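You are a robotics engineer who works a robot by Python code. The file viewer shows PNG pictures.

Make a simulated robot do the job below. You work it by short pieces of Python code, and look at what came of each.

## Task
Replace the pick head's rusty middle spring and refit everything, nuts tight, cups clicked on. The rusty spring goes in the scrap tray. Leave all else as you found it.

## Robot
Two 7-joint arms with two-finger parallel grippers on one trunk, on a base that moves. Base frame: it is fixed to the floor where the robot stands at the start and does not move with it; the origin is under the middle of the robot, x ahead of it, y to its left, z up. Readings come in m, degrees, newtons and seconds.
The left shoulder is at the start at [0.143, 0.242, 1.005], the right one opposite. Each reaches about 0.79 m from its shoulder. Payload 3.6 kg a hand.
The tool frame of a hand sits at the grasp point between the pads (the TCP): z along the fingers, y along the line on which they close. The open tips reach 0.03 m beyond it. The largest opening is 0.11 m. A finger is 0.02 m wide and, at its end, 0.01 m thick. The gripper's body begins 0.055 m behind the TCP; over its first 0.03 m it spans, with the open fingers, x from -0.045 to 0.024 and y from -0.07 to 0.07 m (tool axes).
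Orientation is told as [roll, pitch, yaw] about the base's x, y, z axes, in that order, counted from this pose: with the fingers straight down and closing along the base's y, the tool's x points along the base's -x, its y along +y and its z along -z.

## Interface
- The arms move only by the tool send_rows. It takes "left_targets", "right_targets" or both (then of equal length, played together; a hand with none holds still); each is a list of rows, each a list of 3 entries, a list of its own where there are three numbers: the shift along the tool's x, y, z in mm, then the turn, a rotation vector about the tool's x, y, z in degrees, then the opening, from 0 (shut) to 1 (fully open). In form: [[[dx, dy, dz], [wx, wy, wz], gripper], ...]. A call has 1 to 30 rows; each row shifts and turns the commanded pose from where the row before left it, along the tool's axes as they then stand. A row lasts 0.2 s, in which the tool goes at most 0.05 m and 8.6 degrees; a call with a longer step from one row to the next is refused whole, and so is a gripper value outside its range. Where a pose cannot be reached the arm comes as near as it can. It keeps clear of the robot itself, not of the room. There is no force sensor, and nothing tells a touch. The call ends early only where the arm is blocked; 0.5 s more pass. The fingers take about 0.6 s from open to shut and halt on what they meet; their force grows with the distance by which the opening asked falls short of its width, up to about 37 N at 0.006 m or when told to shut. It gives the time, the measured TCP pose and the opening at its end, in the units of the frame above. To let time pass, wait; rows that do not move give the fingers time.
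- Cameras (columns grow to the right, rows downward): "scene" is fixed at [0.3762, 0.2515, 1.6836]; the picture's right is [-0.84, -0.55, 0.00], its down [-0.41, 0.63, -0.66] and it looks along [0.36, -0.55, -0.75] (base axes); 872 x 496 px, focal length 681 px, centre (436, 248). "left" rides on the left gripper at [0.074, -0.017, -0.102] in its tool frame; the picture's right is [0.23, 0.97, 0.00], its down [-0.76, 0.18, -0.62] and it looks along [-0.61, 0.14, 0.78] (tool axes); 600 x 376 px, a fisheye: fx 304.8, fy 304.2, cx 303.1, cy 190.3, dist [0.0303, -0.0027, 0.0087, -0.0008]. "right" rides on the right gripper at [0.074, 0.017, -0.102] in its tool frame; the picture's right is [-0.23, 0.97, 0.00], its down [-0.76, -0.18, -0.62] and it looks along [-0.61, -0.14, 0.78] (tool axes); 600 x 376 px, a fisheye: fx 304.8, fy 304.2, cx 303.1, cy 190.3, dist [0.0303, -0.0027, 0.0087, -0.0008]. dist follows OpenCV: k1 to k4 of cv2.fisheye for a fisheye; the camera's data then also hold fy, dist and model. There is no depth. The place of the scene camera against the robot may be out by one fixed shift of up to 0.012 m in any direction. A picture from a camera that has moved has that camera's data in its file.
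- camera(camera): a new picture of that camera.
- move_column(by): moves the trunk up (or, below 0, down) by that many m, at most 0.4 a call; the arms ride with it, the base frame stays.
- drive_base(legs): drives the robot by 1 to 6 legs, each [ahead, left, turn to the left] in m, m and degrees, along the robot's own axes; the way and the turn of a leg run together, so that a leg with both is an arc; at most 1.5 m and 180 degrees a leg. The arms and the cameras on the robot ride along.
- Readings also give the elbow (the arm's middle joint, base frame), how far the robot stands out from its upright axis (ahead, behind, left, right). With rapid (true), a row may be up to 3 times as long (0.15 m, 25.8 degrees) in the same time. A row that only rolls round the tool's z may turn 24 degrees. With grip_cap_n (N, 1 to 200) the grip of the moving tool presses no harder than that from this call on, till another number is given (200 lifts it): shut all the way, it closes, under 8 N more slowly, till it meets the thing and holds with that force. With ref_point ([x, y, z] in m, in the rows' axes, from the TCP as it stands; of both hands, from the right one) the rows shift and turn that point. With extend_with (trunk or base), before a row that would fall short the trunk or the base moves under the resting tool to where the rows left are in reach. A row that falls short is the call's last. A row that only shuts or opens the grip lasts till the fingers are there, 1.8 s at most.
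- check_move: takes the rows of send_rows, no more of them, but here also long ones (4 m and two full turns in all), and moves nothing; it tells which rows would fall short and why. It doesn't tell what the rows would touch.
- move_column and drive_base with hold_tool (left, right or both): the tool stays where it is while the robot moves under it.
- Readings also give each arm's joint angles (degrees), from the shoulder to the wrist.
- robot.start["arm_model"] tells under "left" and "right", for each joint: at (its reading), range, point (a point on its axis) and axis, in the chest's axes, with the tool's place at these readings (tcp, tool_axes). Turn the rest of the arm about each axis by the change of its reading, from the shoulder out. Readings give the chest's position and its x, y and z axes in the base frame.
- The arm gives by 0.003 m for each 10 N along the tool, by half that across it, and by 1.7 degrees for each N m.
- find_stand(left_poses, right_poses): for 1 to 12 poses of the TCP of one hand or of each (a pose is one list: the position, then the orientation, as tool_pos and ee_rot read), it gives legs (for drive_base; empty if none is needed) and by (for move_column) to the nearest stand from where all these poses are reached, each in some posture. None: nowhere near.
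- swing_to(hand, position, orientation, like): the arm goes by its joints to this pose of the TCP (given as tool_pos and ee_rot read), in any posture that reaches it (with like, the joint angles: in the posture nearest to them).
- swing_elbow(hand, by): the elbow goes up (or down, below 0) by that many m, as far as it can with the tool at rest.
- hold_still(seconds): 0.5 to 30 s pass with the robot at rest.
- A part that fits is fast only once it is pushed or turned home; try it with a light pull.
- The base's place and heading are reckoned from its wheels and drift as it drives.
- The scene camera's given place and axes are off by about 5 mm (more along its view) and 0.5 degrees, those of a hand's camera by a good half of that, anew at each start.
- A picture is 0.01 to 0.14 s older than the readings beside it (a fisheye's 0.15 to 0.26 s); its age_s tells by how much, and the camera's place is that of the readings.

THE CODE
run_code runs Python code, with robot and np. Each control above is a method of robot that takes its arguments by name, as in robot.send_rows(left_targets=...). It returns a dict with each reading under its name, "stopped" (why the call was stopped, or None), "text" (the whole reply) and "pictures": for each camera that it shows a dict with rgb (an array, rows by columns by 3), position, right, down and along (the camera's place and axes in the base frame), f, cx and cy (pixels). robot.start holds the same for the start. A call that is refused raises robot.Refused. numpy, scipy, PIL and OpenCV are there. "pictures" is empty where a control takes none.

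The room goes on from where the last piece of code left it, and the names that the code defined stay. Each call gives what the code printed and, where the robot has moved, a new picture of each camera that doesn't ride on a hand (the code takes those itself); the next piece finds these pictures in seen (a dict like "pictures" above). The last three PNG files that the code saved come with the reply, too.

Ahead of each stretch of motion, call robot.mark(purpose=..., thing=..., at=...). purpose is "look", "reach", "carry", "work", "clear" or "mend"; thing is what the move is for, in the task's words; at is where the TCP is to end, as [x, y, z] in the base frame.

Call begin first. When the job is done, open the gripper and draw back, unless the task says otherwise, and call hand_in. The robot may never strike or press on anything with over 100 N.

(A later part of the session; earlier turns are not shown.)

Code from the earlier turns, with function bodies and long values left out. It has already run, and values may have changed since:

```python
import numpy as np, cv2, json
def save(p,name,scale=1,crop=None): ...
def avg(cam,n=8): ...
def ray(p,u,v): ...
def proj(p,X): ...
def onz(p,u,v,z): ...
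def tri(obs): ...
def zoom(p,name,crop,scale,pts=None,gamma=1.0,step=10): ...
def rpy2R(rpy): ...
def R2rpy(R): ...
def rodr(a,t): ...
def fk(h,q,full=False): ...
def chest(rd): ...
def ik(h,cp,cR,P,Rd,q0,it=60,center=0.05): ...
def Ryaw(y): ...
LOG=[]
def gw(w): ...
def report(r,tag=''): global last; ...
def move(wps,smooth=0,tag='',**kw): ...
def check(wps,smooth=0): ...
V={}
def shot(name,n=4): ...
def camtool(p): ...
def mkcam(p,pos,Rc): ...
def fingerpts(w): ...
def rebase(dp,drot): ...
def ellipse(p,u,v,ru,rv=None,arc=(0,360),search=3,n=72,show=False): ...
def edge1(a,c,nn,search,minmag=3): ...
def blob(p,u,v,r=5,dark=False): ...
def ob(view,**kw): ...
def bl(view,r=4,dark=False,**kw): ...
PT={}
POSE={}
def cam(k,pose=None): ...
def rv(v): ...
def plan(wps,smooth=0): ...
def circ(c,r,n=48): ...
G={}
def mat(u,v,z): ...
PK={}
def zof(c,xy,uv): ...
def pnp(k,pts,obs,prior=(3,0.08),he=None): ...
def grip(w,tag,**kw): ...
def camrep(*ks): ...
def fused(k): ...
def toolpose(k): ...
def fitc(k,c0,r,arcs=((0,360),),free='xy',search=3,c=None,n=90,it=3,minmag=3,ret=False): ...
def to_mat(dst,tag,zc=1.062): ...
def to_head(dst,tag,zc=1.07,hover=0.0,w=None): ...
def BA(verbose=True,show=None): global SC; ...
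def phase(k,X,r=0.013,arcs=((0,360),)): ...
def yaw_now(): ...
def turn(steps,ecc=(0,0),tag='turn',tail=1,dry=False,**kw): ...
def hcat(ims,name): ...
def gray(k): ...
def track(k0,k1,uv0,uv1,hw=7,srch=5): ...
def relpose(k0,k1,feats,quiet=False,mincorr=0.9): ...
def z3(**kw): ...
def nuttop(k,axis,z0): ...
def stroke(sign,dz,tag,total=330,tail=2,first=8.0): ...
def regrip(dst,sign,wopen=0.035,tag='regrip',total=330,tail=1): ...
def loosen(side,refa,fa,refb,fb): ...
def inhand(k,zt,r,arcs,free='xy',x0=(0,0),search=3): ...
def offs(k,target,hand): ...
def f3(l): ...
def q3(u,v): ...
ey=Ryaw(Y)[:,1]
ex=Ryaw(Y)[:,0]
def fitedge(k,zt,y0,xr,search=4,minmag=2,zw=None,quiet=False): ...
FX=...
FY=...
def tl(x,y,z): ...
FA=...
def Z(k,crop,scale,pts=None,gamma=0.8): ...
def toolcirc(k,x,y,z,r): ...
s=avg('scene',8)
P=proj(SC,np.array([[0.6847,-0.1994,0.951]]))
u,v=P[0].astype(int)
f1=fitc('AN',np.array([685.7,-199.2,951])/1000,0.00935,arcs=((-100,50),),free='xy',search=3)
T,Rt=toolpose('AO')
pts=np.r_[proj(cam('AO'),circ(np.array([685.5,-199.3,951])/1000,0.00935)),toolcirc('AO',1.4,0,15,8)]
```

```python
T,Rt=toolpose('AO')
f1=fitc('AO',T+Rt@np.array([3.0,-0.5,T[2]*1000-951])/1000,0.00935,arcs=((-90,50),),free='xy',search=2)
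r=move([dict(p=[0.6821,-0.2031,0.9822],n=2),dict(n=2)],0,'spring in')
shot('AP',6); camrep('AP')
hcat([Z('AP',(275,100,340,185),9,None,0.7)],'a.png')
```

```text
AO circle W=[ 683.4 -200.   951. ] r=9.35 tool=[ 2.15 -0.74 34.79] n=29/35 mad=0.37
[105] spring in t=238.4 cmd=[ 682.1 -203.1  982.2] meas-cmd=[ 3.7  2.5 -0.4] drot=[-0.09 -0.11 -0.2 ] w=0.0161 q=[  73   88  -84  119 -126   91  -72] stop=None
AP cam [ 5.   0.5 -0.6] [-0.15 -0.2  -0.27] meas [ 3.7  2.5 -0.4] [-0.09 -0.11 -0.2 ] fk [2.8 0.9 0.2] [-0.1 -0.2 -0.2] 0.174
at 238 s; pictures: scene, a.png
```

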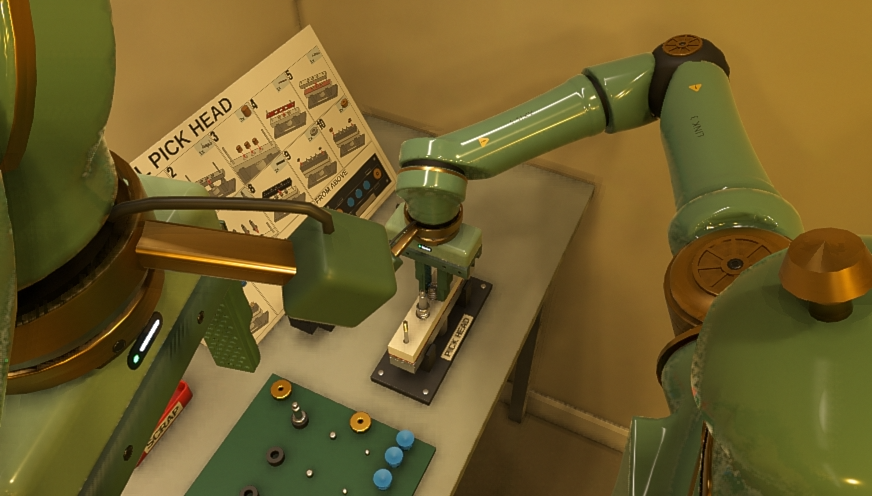

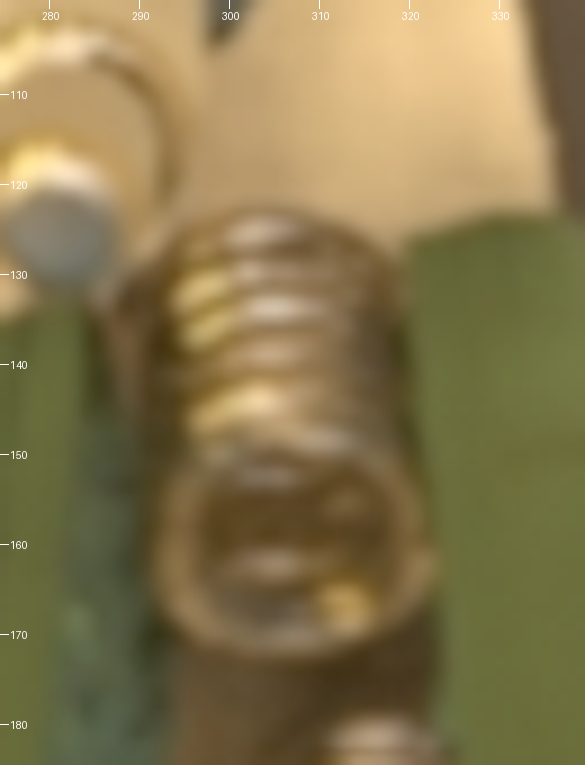

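```python
robot.mark(purpose='clear',thing='new spring',at=[0.6858,-0.2015,0.982])
move([dict(w=0.026,n=1),dict(n=1)],0,'spring release')
shot('AQ',6); camrep('AQ')
hcat([Z('AQ',(275,100,340,185),9,None,0.7),Z('AE',(275,100,340,185),9,None,0.7)],'a.png')
s=avg('scene',8); V['sAQ']=s
Z(s,(383,248,483,328),9).save('b.png')
```

```text
[106] spring release t=239.2 cmd=[ 682.1 -203.1  982.2] meas-cmd=[ 2.4  1.2 -0.1] drot=[-0.09 -0.11 -0.2 ] w=0.0261 q=[  73   88  -84  120 -126   91  -71] stop=None
AQ cam [ 4.6  0.4 -1.1] [-0.07 -0.06 -0.19] meas [ 2.4  1.2 -0.1] [-0.09 -0.11 -0.2 ] fk [ 1.4  0.9 -0.1] [-0.12 -0.1  -0.2 ] 0.174
at 239 s; pictures: scene, a.png, b.png
```

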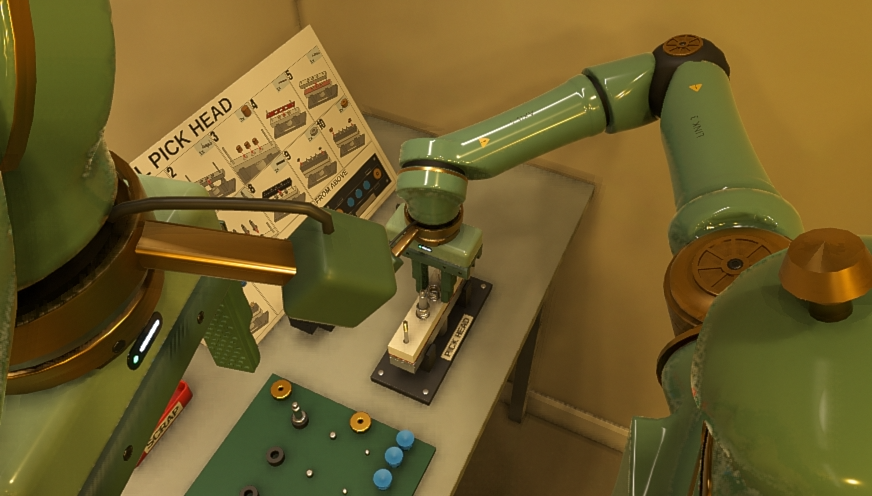

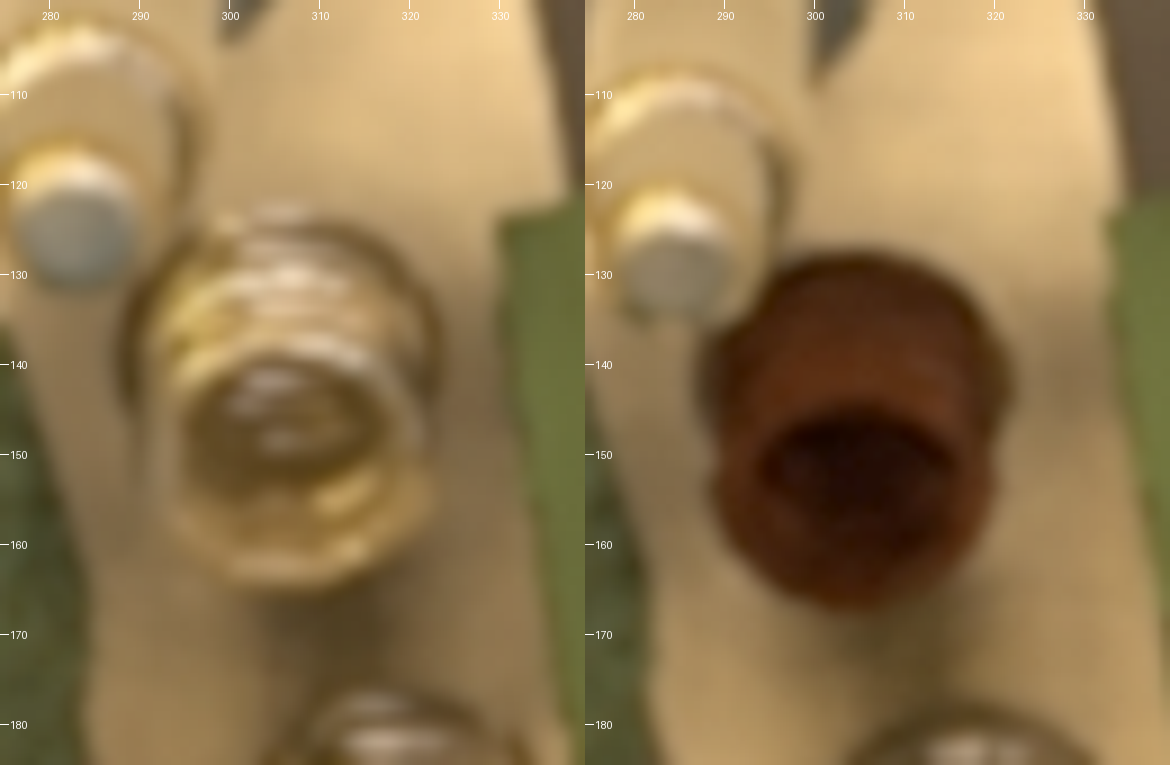

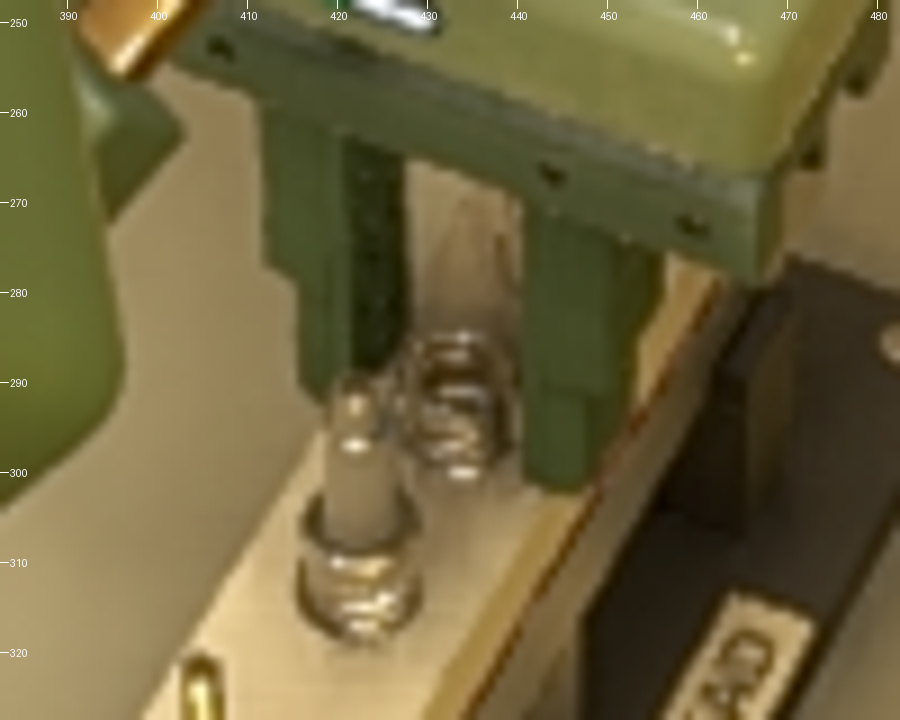

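```python
for k in ['Z','Z1','Z2','Z3','AA','AB','AC']:
    l=LOG[V[k]['log']]; print(k,l['tag'],(l['cp']*1000).round(1),(toolpose(k)[0]*1000).round(1),V[k]['w'],k in POSE)
print(FA); print(PT); print(G); print(PK)
hcat([Z(k,(265,80,345,200),5,None,0.7) for k in ['Z1','Z2','Z3']],'a.png')
hcat([Z(k,(265,80,345,200),5,None,0.7) for k in ['AA','AB','AC']],'b.png')
```

```text
Z stem hover [ 682.1 -200.4 1038. ] [ 684.7 -200.  1037.6] 0.0279 True
Z1 stem pre [ 682.2 -200.  1001.2] [ 684.1 -198.6 1001.2] 0.0279 False
Z2 stem grip [ 682.2 -200.  1001.2] [ 684.5 -198.7 1000.9] 0.0085 False
Z3 stem lift [ 682.2 -200.  1033.2] [ 683.8 -199.2 1032.4] 0.0085 True
AA ring hover [750.6  14.8 931. ] [754.1  17.2 930.4] 0.0085 False
AB ring in [749.6  14.  916.5] [752.9  16.7 917.9] 0.0085 True
AC release stem [749.6  14.  917.5] [751.4  14.8 917.4] 0.0258 False
[(280, 35, 0.8785), (280, 55, 0.8785), (260, 35, 0.8785), (300, 35, 0.8785), (193, 59, 0.874), (226, 141, 0.874), (161, 156, 0.872), (208, 192, 0.881), (384, 150, 0.881), (404, 148, 0.881), (423, 157, 0.866), (418, 50, 0.866), (170, 206, 0.866)]
{'nutL': array([ 0.6739, -0.1175,  0.9934]), 'cupL': array([ 0.68  , -0.1653,  1.0108]), 'cupM': array([ 0.6844, -0.1994,  1.0104]), 'cupR': array([ 0.6887, -0.2335,  1.0106]), 's2': array([ 0.6383, -0.1059,  0.8726]), 's3': array([ 0.6628, -0.3007,  0.873 ]), 'lab1': array([ 0.6365, -0.1642,  0.8716]), 'lab2': array([ 0.6507, -0.1623,  0.8729]), 'lab3': array([ 0.6612, -0.2427,  0.8726]), 'lab4': array([ 0.6467, -0.2448,  0.8715]), 'covNL': array([ 0.6544, -0.1043,  0.9756]), 'covFL': array([ 0.6896, -0.1   ,  0.9749]), 'covNR': array([ 0.6793, -0.2979,  0.9752]), 'mat1': array([ 0.8312, -0.0192,  0.8666]), 'mat4': array([0.8067, 0.1781, 0.8667]), 'sp1': array([0.6536, 0.004 , 0.8728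]), 'cp1': array([0.703 , 0.0101, 0.8756]), 'cp2': array([0.6963, 0.0645, 0.8755]), 'cp3': array([0.6894, 0.1189, 0.8757]), 'r1': array([0.7532, 0.0157, 0.8781]), 'r2': array([0.7471, 0.0711, 0.8772]), 'r3': array([0.7401, 0.1267, 0.876 ]), 'nutR': array([ 0.6945, -0.2799,  0.994 ]), 's1': array([ 0.7057, -0.0974,  0.8727]), 'mat2': array([ 0.5857, -0.0497,  0.8649]), 'sp2': array([0.6468, 0.0584, 0.8728]), 'spr': array([0.6247, 0.0535, 0.8904]), 'pegA': array([0.5937, 0.0799, 0.8791]), 'sp3': array([0.6399, 0.1128, 0.8732]), 'tipL': array([ 0.6803, -0.1649,  0.9971]), 'tipM': array([ 0.6846, -0.1991,  0.9974]), 'pegB': array([0.5878, 0.1263, 0.8795]), 'tipR': array([ 0.6891, -0.2325,  0.9974]), 'mat3': array([0.5616, 0.1452, 0.8689]), 'kR': array([ 0.6188, -0.0305,  0.8888]), 'kM': array([ 0.6178, -0.0047,  0.889 ]), 'kL': array([0.6128, 0.0256, 0.8891]), 'bA3': array([ 0.8034, -0.1253,  0.9009]), 'bA2': array([ 0.8222, -0.132 ,  0.8798]), 'bA1': array([ 0.8679, -0.1246,  0.8842]), 'bB3': array([ 0.8247, -0.228 ,  0.8915]), 'bB2': array([ 0.8294, -0.2457,  0.89  ]), 'bB1': array([ 0.8761, -0.2391,  0.8918]), 's4': array([ 0.7306, -0.292 ,  0.8718])}
{'cupL': array([ 0.6801, -0.1654,  1.0225]), 'cupM': array([ 0.685 , -0.1995,  1.0222]), 'cupR': array([ 0.6885, -0.2352,  1.0222]), 'nutL': array([ 0.673 , -0.1177,  1.0115]), 'washL': array([ 0.6732, -0.1199,  1.0048]), 'nutR': array([ 0.6929, -0.2797,  1.012 ]), 'washR': array([ 0.6915, -0.2813,  1.0062]), 'cover': array([ 0.6812, -0.2007,  0.9853]), 'stem': array([ 0.6822, -0.2   ,  1.0012]), 'spring': array([ 0.6825, -0.1994,  0.9837]), 'new': array([0.6226, 0.0531, 0.9113])}
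{'cupL': array([0.6109, 0.0249, 0.9003]), 'cupM': array([ 0.6145, -0.0039,  0.9   ]), 'cupR': array([ 0.618 , -0.0327,  0.9005]), 'nutL': array([ 0.6814, -0.0238,  0.8975]), 'washL': array([0.5922, 0.0794, 0.9055]), 'nutR': array([ 0.7977, -0.0025,  0.898 ]), 'washR': array([0.5862, 0.1265, 0.9053]), 'cover': array([ 0.8405, -0.18  ,  0.928 ]), 'stem': array([0.7496, 0.014 , 0.9175])}
at 239 s; pictures: a.png, b.png
```

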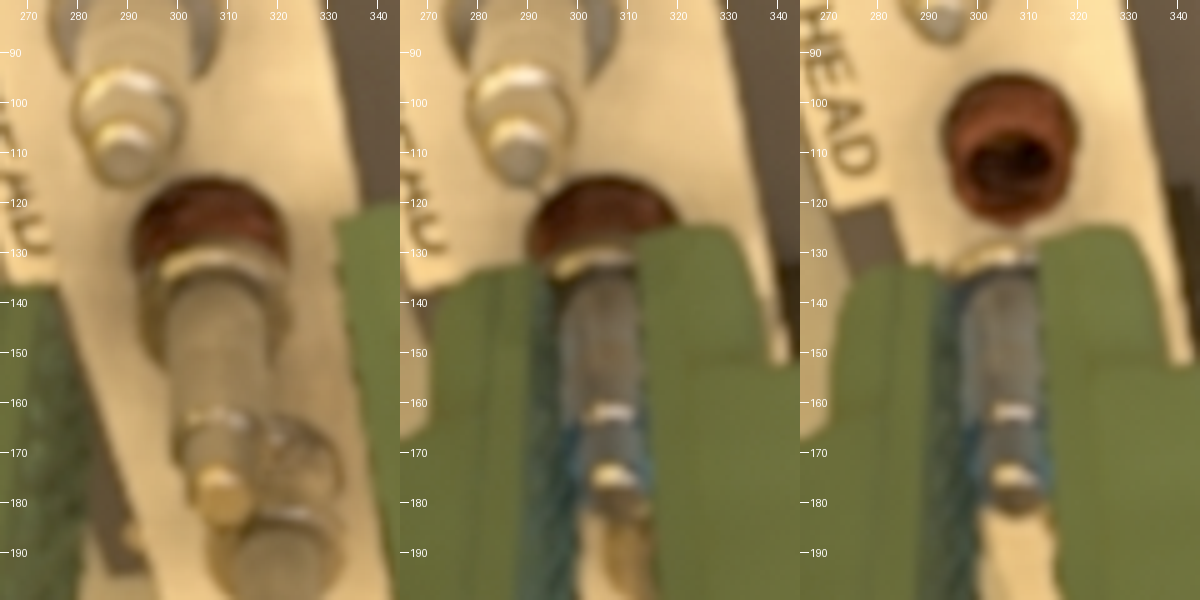

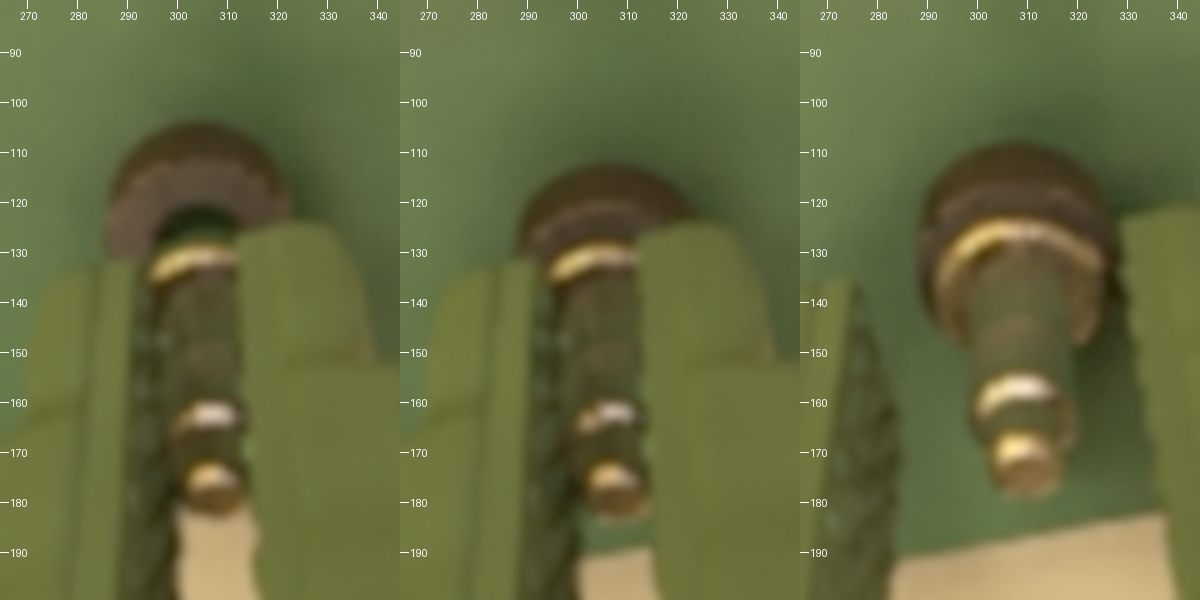

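```python
tgt=PK['stem']+0.002*ex+0.001*ey
robot.mark(purpose='reach',thing='middle stem',at=[0.7525,0.0165,0.918])
wps=[dict(d=[0,0,0.025],n=1),dict(p=[0.6821,-0.2031,1.04],n=1),dict(p=[0.70,-0.17,1.05],n=1),dict(p=[0.745,-0.03,1.02],v=40),dict(p=[tgt[0],tgt[1],0.975],n=2),dict(p=[tgt[0],tgt[1],0.948],n=1),dict(n=2)]
move(wps,1,'stem2 hover')
shot('AR',6)
relpose('AB','AR',FA)
hcat([Z('AR',(265,70,345,190),7,None,0.7)],'a.png')
```

```text
[107] stem2 hover t=241.9 cmd=[750.3  16.1 948. ] meas-cmd=[ 3.2  2.4 -1.5] drot=[-0.2  -0.02 -0.2 ] w=0.0261 q=[  74   46  -83   96 -136  101  -58] stop=None
  AR vs AB: n=10/13 rms=0.26 T=[754.56  18.38 945.03] T-cmd=[ 4.22  2.3  -2.97] sd=[0.13 0.16 0.2 ]
at 242 s; pictures: scene, a.png
```

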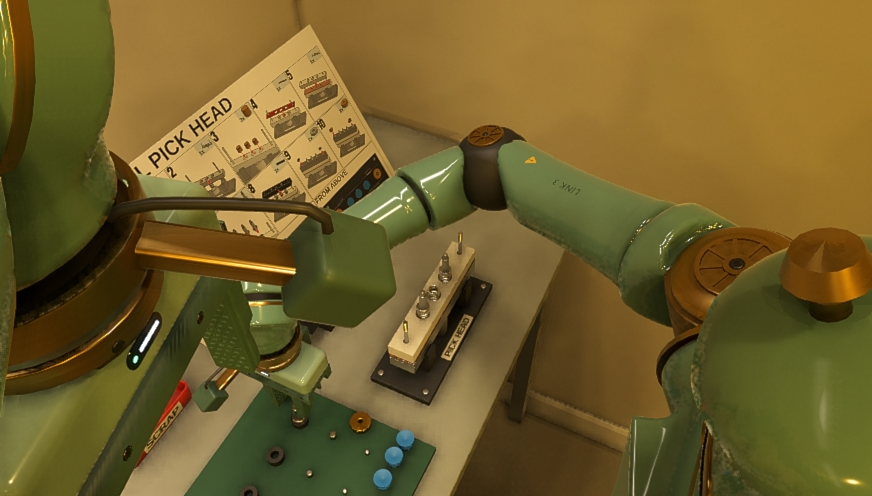

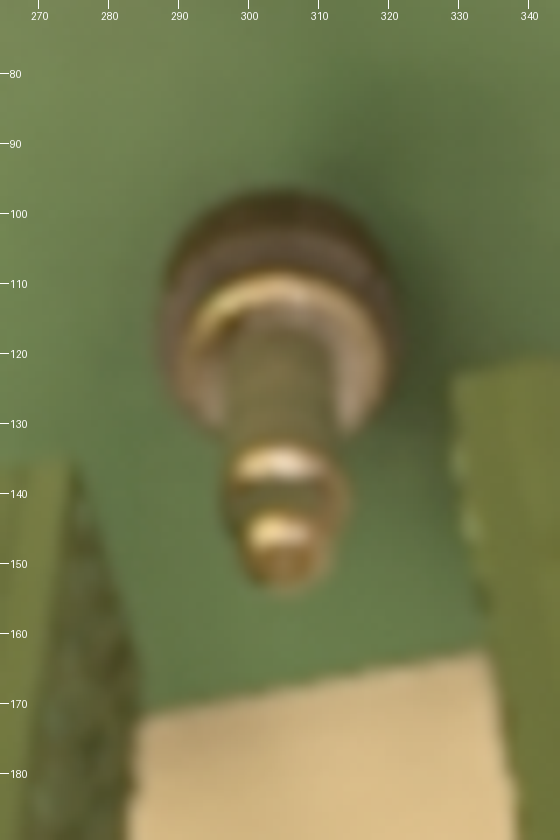

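```python
relpose('AB','AC',FA)
for k in ['AC','AR']:
    f=fitc(k,[0.7525,0.0165,0.883],0.008,((50,130),(230,310)),'xy',search=3)
    f2=fitc(k,[0.7525,0.0165,0.9137],0.003,((90,270),),'xy',search=3)
    V[k+'f']=np.r_[f['uv'],f2['uv']]
f3_=inhand('AB',4.0,0.003,((90,270),))
hcat([Z('AC',(275,90,335,190),7,V['ACf'],0.7),Z('AR',(275,80,335,180),7,V['ARf'],0.7),Z('AB',(275,90,335,190),7,f3_['uv'],0.7)],'a.png')
del V['ACf'],V['ARf']
```

```text
AC vs AB: n=12/13 rms=0.44 T=[752.15  14.2  917.33] T-cmd=[ 2.56  0.23 -0.17] sd=[0.08 0.08 0.12]
  AC circle W=[752.9  16.7 883. ] r=8.00 tool=[ 2.39  1.05 34.32] n=22/40 mad=0.23
  AC circle W=[753.8  14.6 913.7] r=3.00 tool=[0.19 1.64 3.63] n=45/45 mad=0.20
  AR circle W=[753.  17. 883.] r=8.00 tool=[-0.97 -1.63 62.04] n=31/40 mad=0.42
  AR circle W=[752.   21.5 913.7] r=3.00 tool=[ 3.53 -2.1  31.32] n=34/45 mad=0.25
  AB circle W=[753.   18.4 913.9] r=3.00 tool=[1.67 0.36 4.01] n=39/45 mad=0.26
at 242 s; pictures: a.png
```

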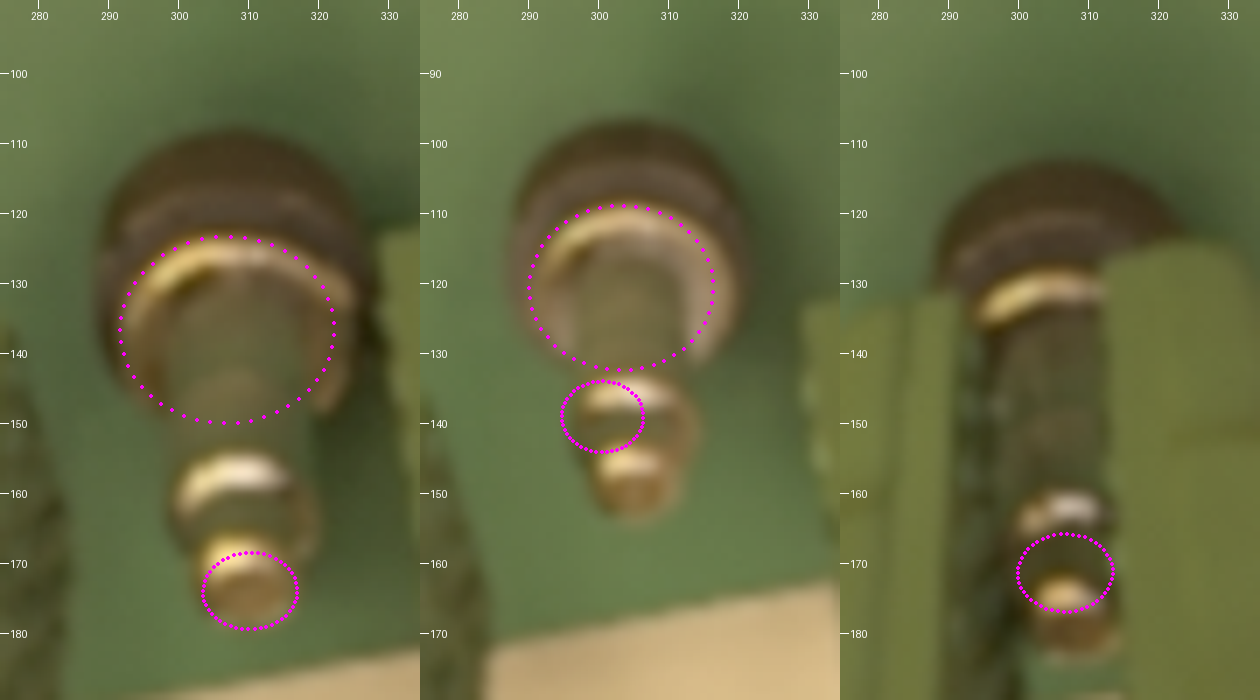

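```python
move([dict(p=[0.7494,0.0146,0.930],n=1),dict(p=[0.7494,0.0146,0.9188],n=2),dict(n=2)],0,'stem2 pre')
shot('AS',6); relpose('AB','AS',FA)
f=fitc('AS',[0.753,0.0168,0.883],0.0085,((50,130),(230,310)),'xy',search=3)
hcat([Z('AS',(275,90,335,190),7,f['uv'],0.7),Z('Z1',(275,90,335,190),7,None,0.7)],'a.png')
```

```text
[108] stem2 pre t=243.1 cmd=[749.4  14.6 918.8] meas-cmd=[ 3.3  2.9 -1.9] drot=[-0.09 -0.11 -0.2 ] w=0.0261 q=[  71   45  -83   94 -137   97  -57] stop=None
  AS vs AB: n=12/13 rms=0.33 T=[752.51  16.98 917.61] T-cmd=[ 3.11  2.38 -1.19] sd=[0.08 0.09 0.13]
  AS circle W=[754.   15.8 883. ] r=8.50 tool=[-1.35  1.31 34.61] n=36/40 mad=0.86
at 243 s; pictures: scene, a.png
```

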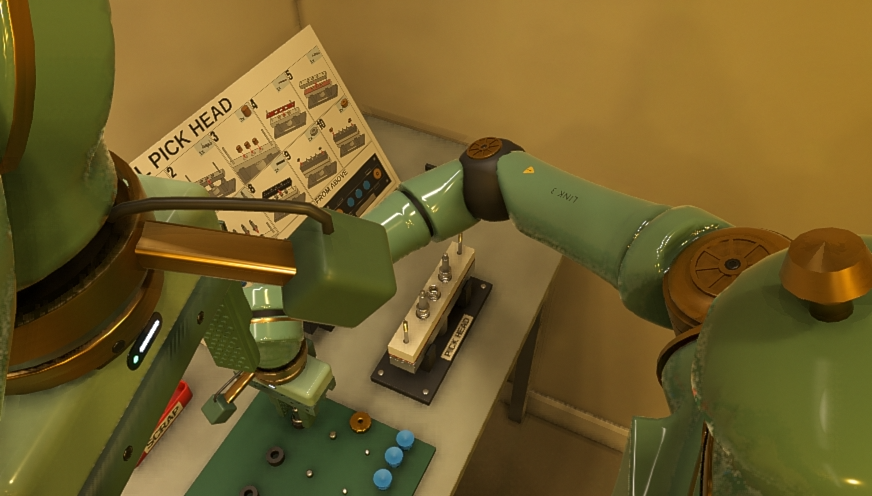

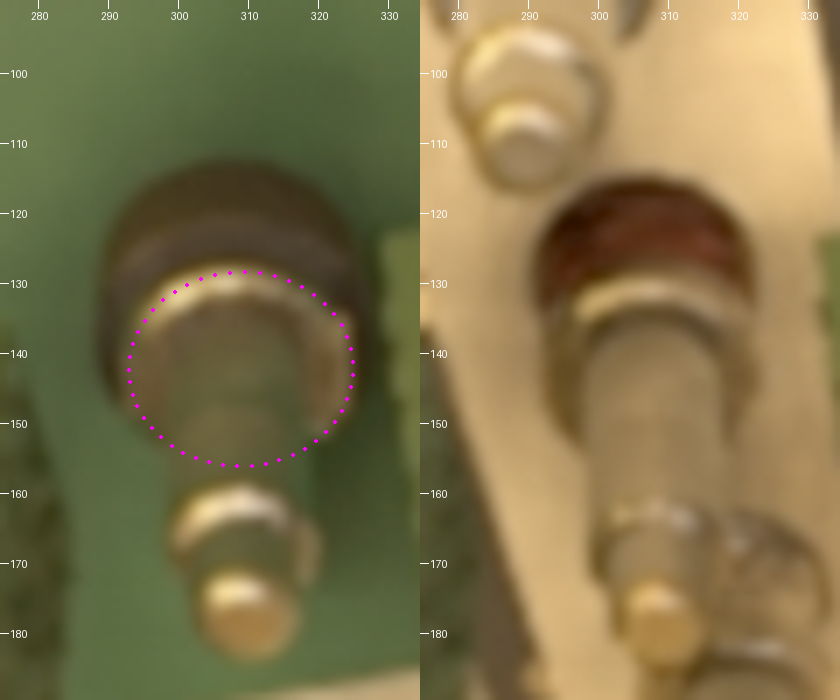

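```python
grip(0.003,'stem2 grip')
shot('AS2',4)
robot.mark(purpose='carry',thing='middle stem',at=[0.685,-0.199,1.001])
wps=[dict(d=[0,0,0.016],n=1),dict(d=[0,0,0.03],n=1),dict(p=[0.742,-0.02,1.03],v=40),dict(p=[0.715,-0.12,1.062],v=42),dict(p=[0.684,-0.195,1.058],v=42),dict(p=[0.6823,-0.2003,1.034],n=1),dict(p=[0.6823,-0.2003,1.016],n=2),dict(n=2)]
move(wps,1,'stem2 over')
shot('AT',8); camrep('AT')
hcat([Z('AS2',(275,90,335,190),7,None,0.7),Z('AT',(275,90,335,190),7,None,0.7)],'a.png')
s=avg('scene',8); V['sAT']=s
Z(s,(383,238,483,318),9).save('b.png')
```

```text
[109] stem2 grip t=243.7 cmd=[749.4  14.6 918.8] meas-cmd=[ 4.1  2.2 -0.4] drot=[-0.1  -0.01 -0.2 ] w=0.0087 q=[  71   45  -83   94 -137   97  -57] stop=None
   shift in tool axes mm [-0.79  0.71 -1.5 ] cam [-0.22  0.98 -0.8 ]
[110] stem2 over t=246.8 cmd=[ 682.3 -200.3 1016. ] meas-cmd=[0.8 1.7 0.5] drot=[-0.1  -0.01 -0.2 ] w=0.0087 q=[  79   90  -84  122 -125   98  -74] stop=None
AT cam [ 2.5  0.9 -0.5] [-0.14 -0.11 -0.14] meas [0.8 1.7 0.5] [-0.1  -0.01 -0.2 ] fk [0.2 1.6 0.5] [-0.1  -0.08 -0.19] 0.173
at 247 s; pictures: scene, a.png, b.png
```

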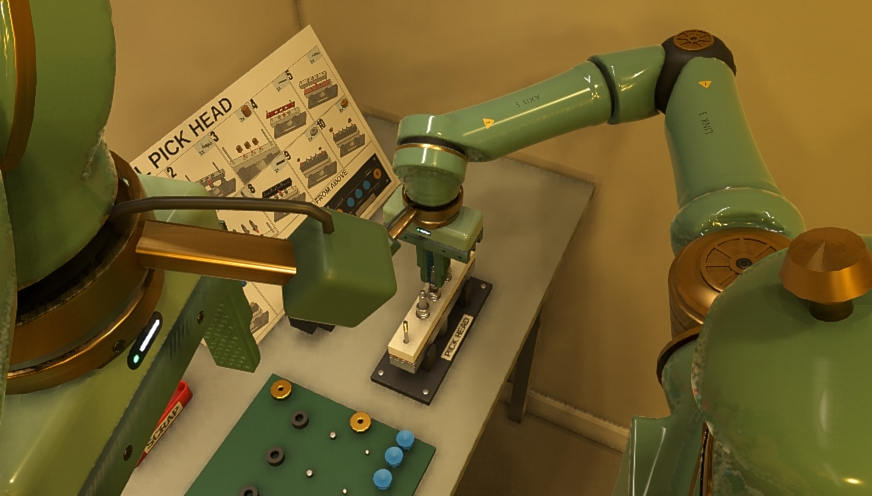

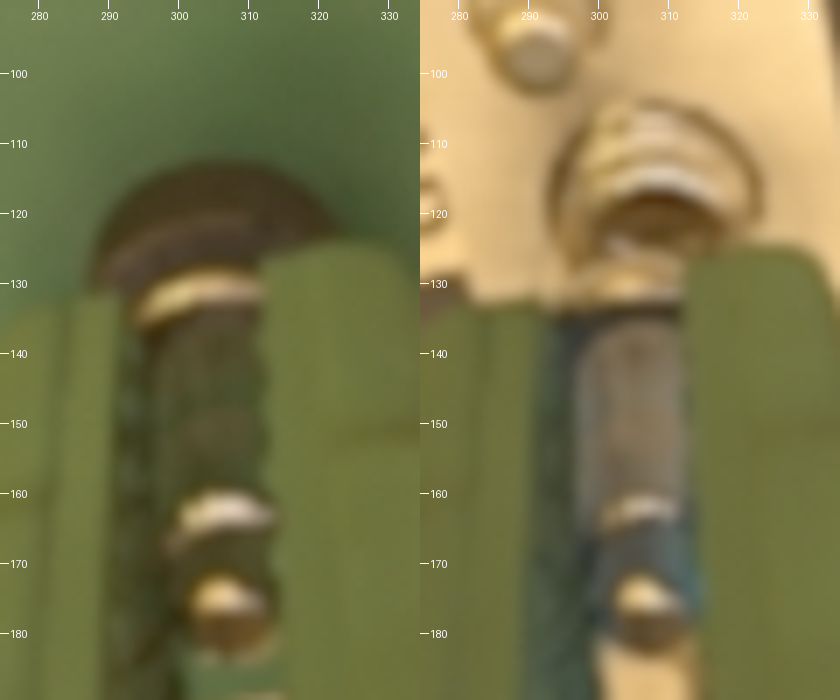

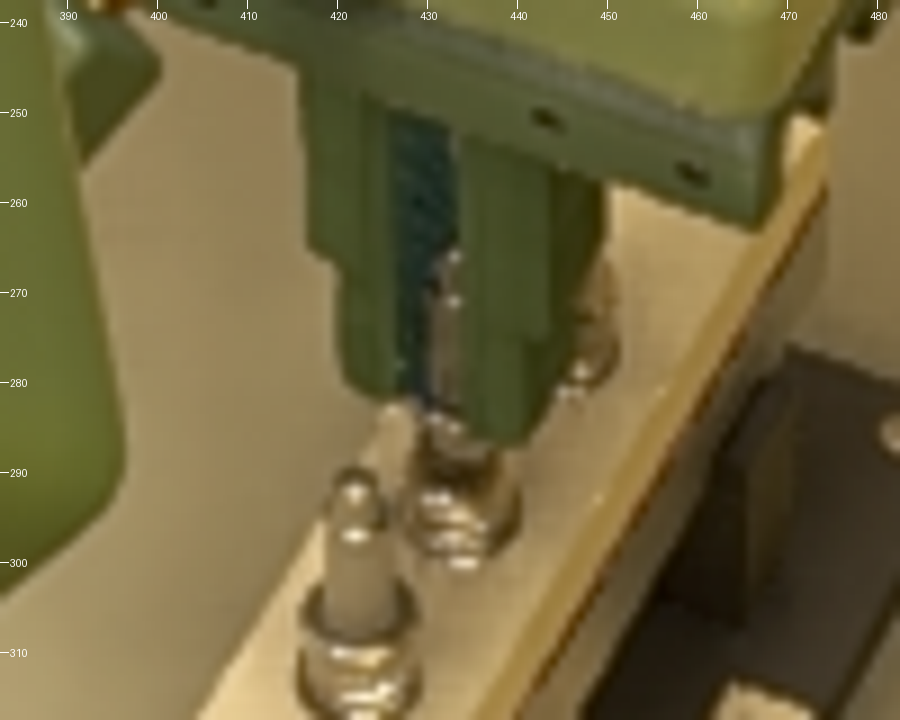

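```python
o={}
for k in ['Z2','Z3','AT','AQ']:
    T,Rt=toolpose(k)
    o[k]=fitc(k,np.array([685.3,-199.3,951])/1000,0.00935,arcs=((-95,-35),(35,95)) if k in('AT','AQ') else ((-90,60),),free='xy',search=3)
    L=fitc(k,np.array([680.9,-166.2,951])/1000,0.00935,arcs=((-80,80),),free='xy',search=3)
a=fitc('AT',np.array([685.3,-199.3,962])/1000,0.0058,arcs=((-70,70),),free='xy',search=3)
b=fitc('Z3',np.array([685.3,-199.3,962])/1000,0.0053,arcs=((0,360),),free='xyr',search=3)
d=fitc('AQ',np.array([685.3,-199.3,962])/1000,0.0078,arcs=((100,260),),free='xy',search=3)
e=fitc('AQ',np.array([685.3,-199.3,962])/1000,0.0058,arcs=((-100,100),),free='xyr',search=3)
hcat([Z('AT',(280,95,335,150),8,np.r_[o['AT']['uv'],a['uv']],0.7),Z('AQ',(280,115,335,170),8,np.r_[o['AQ']['uv'],d['uv'],e['uv']],0.7),Z('Z3',(280,85,335,140),8,np.r_[o['Z3']['uv'],b['uv']],0.7)],'a.png')
```

```text
Z2 circle W=[ 684.6 -199.4  951. ] r=9.35 tool=[-0.61 -0.12 49.86] n=38/38 mad=0.12
  Z2 circle W=[ 680.4 -165.8  951. ] r=9.35 tool=[33.21 -0.16 49.77] n=40/40 mad=0.08
  Z3 circle W=[ 684.7 -199.4  951. ] r=9.35 tool=[-0.38  0.78 81.41] n=38/38 mad=0.08
  Z3 circle W=[ 680.4 -166.   951. ] r=9.35 tool=[33.33  0.73 81.43] n=40/40 mad=0.09
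  AT circle W=[ 684.8 -199.1  951. ] r=9.35 tool=[-0.58  1.19 65.09] n=30/30 mad=0.14
  AT circle W=[ 680.6 -166.   951. ] r=9.35 tool=[32.75  1.05 65.01] n=40/40 mad=0.09
  AQ circle W=[ 685.1 -198.3  951. ] r=9.35 tool=[ 3.58  0.38 30.68] n=20/30 mad=0.20
  AQ circle W=[ 680.9 -165.4  951. ] r=9.35 tool=[36.74  0.31 30.64] n=40/40 mad=0.10
  AT circle W=[ 684.8 -199.   962. ] r=5.80 tool=[-0.51  1.26 54.09] n=35/35 mad=0.09
  Z3 circle W=[ 684.7 -200.8  962. ] r=6.60 tool=[-1.8   0.64 70.41] n=72/90 mad=0.41
  AQ circle W=[ 685.6 -199.   962. ] r=7.80 tool=[ 2.75  0.79 19.69] n=40/40 mad=0.22
  AQ circle W=[ 685.4 -197.8  962. ] r=5.56 tool=[ 4.02  0.83 19.68] n=50/50 mad=0.17
at 247 s; pictures: a.png
```

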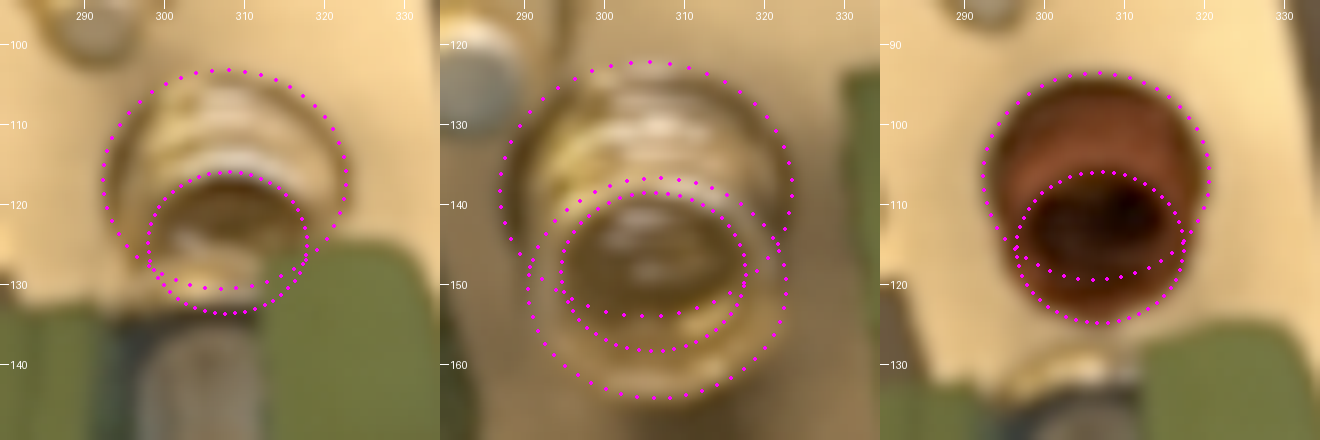

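```python
move([dict(p=[0.6833,-0.2002,1.0125],n=1),dict(p=[0.6833,-0.2002,1.0062],n=2),dict(n=2)],0,'stem2 in')
shot('AU',6); camrep('AU')
o=fitc('AU',np.array([685,-199.3,951])/1000,0.00935,arcs=((-95,60),),free='xy',search=3)
L=fitc('AU',np.array([680.7,-166.,951])/1000,0.00935,arcs=((-80,80),),free='xy',search=3)
hcat([Z('AU',(275,90,335,190),7,o['uv'],0.7)],'a.png')
```

```text
[111] stem2 in t=247.9 cmd=[ 683.3 -200.2 1006.2] meas-cmd=[ 2.9  1.4 -1.4] drot=[-0.1  -0.01 -0.2 ] w=0.0087 q=[  78   89  -84  121 -126   96  -73] stop=None
AU cam [ 4.2 -0.3 -1.2] [-0.15  0.05 -0.17] meas [ 2.9  1.4 -1.4] [-0.1  -0.01 -0.2 ] fk [ 1.1  1.4 -0.6] [-0.15 -0.1  -0.16] 0.173
  AU circle W=[ 685.6 -199.1  951. ] r=9.35 tool=[ 0.21 -0.69 54.  ] n=33/39 mad=0.21
  AU circle W=[ 681.4 -166.2  951. ] r=9.35 tool=[33.43 -0.83 53.93] n=40/40 mad=0.12
at 248 s; pictures: scene, a.png
```

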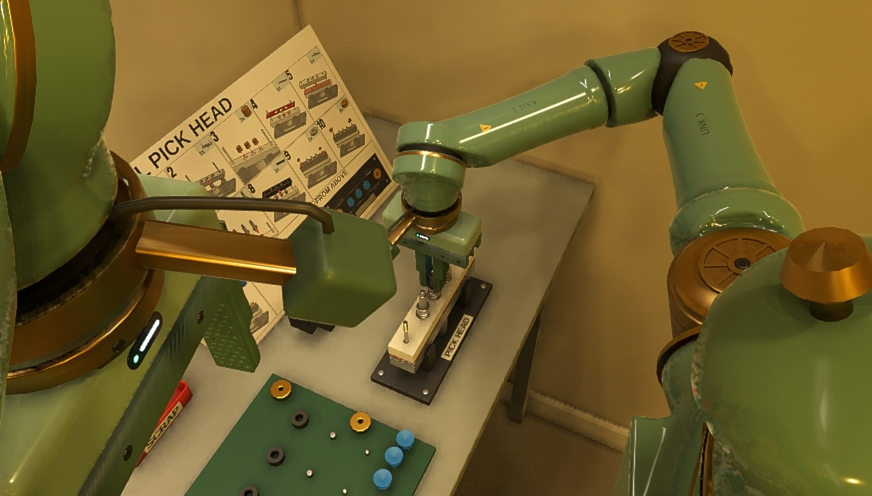

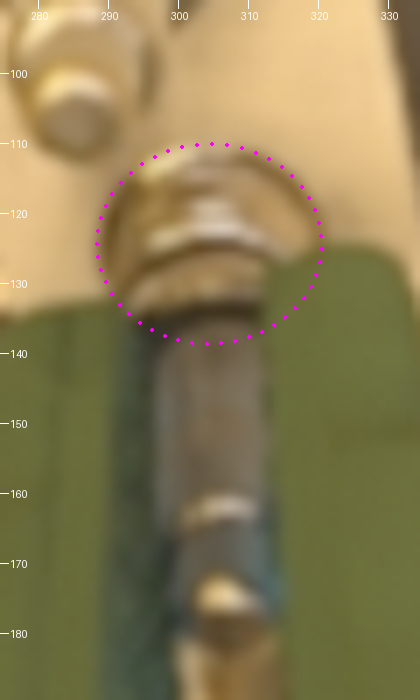

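```python
move([dict(p=[0.6827,-0.1998,1.0012],n=2),dict(n=2)],0,'stem2 seat')
shot('AV',6); camrep('AV')
o=fitc('AV',np.array([685,-199.3,951])/1000,0.00935,arcs=((-95,60),),free='xy',search=3)
L=fitc('AV',np.array([680.7,-166.,951])/1000,0.00935,arcs=((-80,80),),free='xy',search=3)
hcat([Z('AV',(275,90,335,190),7,None,0.7),Z('Z2',(275,90,335,190),7,None,0.7)],'a.png')
```

```text
[112] stem2 seat t=248.8 cmd=[ 682.7 -199.8 1001.2] meas-cmd=[ 2.   1.9 -0.8] drot=[-0.1  -0.01 -0.2 ] w=0.0087 q=[  77   89  -85  121 -126   95  -73] stop=None
AV cam [ 4.2  0.5 -0.3] [-0.1  -0.08 -0.19] meas [ 2.   1.9 -0.8] [-0.1  -0.01 -0.2 ] fk [ 1.1  1.  -0.3] [-0.11 -0.05 -0.26] 0.172
  AV circle W=[ 685.1 -198.4  951. ] r=9.35 tool=[-0.18 -0.28 49.76] n=33/39 mad=0.09
  AV circle W=[ 681.  -165.5  951. ] r=9.35 tool=[33.02 -0.36 49.7 ] n=40/40 mad=0.12
at 249 s; pictures: scene, a.png
```

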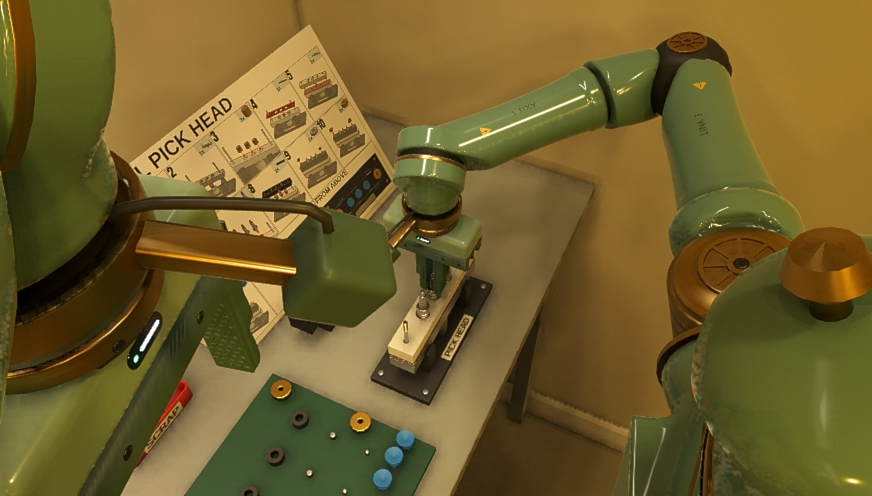

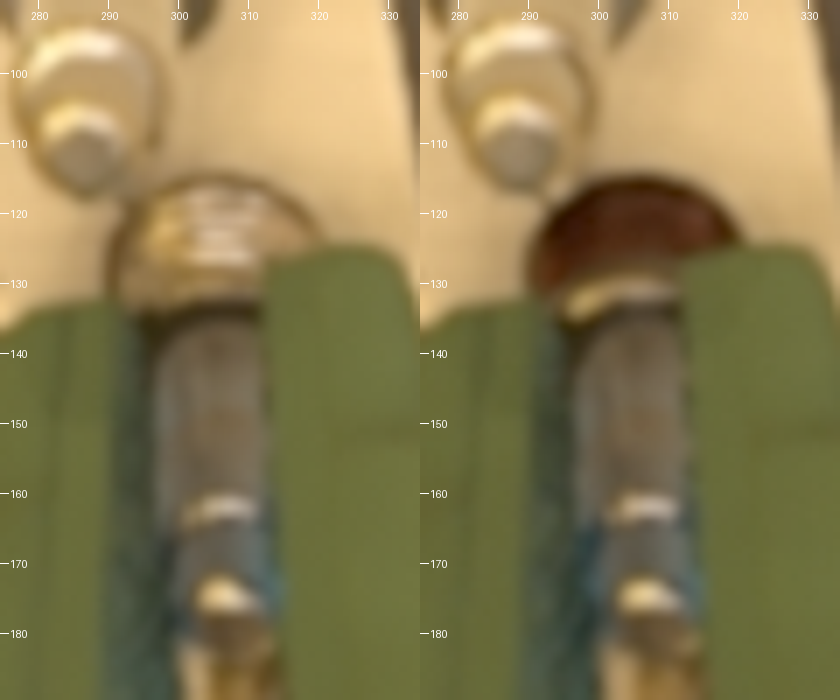

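```python
robot.mark(purpose='clear',thing='middle stem',at=[0.685,-0.199,1.038])
move([dict(w=0.028,n=1),dict(d=[0,0,0.012],n=1),dict(p=[0.6825,-0.2002,1.038],n=1),dict(n=2)],0,'stem2 release')
shot('AW',8); camrep('AW')
hcat([Z('AW',(245,20,375,230),4,None,0.8),Z('Z',(245,20,375,230),4,None,0.8)],'a.png')
for k in ['X','X1','X2','X3','X4','Y','Y1','Y2']:
    l=LOG[V[k]['log']]; print(k,l['tag'],(l['cp']*1000).round(1),(toolpose(k)[0]*1000).round(1),V[k]['w'],k in POSE)
print(FX);print(FY)
hcat([Z(k,(200,0,420,260),2,None,0.6) for k in ['X2','X3','X4']],'b.png')
hcat([Z(k,(200,0,420,260),2,None,0.6) for k in ['Y','Y1','Y2']],'c.png')
```

```text
[113] stem2 release t=250.3 cmd=[ 682.5 -200.2 1038. ] meas-cmd=[ 0.1  0.3 -0.2] drot=[-0.1  -0.01 -0.2 ] w=0.0275 q=[  80   90  -81  122 -125  103  -77] stop=None
AW cam [ 1.3 -0.2 -1.1] [-0.16 -0.   -0.14] meas [ 0.1  0.3 -0.2] [-0.1  -0.01 -0.2 ] fk [-0.9 -0.2 -0.1] [-0.08 -0.01 -0.21] 0.189
X cover hover [ 683.1 -200.5 1010.8] [ 686.4 -199.7 1011.5] 0.0504 False
X1 cover pre [ 681.2 -200.7  985.3] [ 683.2 -199.4  985.1] 0.0504 False
X2 cover grip [ 681.2 -200.7  985.3] [ 684.  -199.6  984.6] 0.0359 False
X3 cover lift 22 [ 681.2 -200.7 1007.3] [ 683.8 -199.3 1005.7] 0.0359 True
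X4 cover lift 54 [ 681.2 -200.7 1039.3] [ 683.9 -198.7 1037.7] 0.0359 True
Y cover above rest [ 840.5 -180.   933.5] [ 841.2 -178.4  934.9] 0.0359 False
Y1 cover down [ 840.5 -180.   923.5] [ 842.  -178.7  929.8] 0.0359 True
Y2 release cover [ 840.5 -180.   928. ] [ 842.6 -178.7  929.9] 0.0479 True
[(466.8333333333333, 109.5, 0.866), (483.1666666666667, 124.16666666666667, 0.892), (482.5, 142.83333333333334, 0.892), (511.1666666666667, 102.83333333333333, 0.866), (529.5, 117.83333333333333, 0.892), (534.5, 150.16666666666666, 0.88), (553.5, 176.83333333333334, 0.9), (543.5, 201.5, 0.89), (577.1666666666666, 179.16666666666666, 0.92), (584.5, 176.16666666666666, 0.925), (546.1666666666666, 93.5, 0.885), (557.8333333333334, 114.5, 0.9), (581.1666666666666, 12.166666666666666, 0.885), (357.8333333333333, 66.16666666666667, 0.871), (352.8333333333333, 26.166666666666668, 0.871), (321.1666666666667, 22.833333333333332, 0.92), (149.5, 49.5, 0.8645), (172.83333333333334, 106.16666666666667, 0.8645), (489.5, 6.833333333333333, 0.892)]
[(71.83333333333333, 36.166666666666664, 0.873), (81.16666666666667, 13.5, 0.871), (6.166666666666667, 67.83333333333333, 0.871), (82.83333333333333, 82.83333333333333, 0.89), (93.83333333333333, 104.5, 0.89), (336.1666666666667, 44.5, 0.892), (331.1666666666667, 8.833333333333334, 0.892), (421.1666666666667, 33.833333333333336, 0.88), (396.1666666666667, 151.83333333333334, 0.88), (414.5, 182.16666666666666, 0.885), (508.8333333333333, 96.16666666666667, 0.935), (506.1666666666667, 134.5, 0.935), (461.1666666666667, 190.16666666666666, 0.915), (452.8333333333333, 59.5, 0.905), (570.1666666666666, 130.5, 0.975), (16.166666666666668, 206.16666666666666, 0.955), (49.5, 246.16666666666666, 0.955), (169.5, 229.5, 0.89)]
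at 250 s; pictures: scene, a.png, b.png, c.png
```

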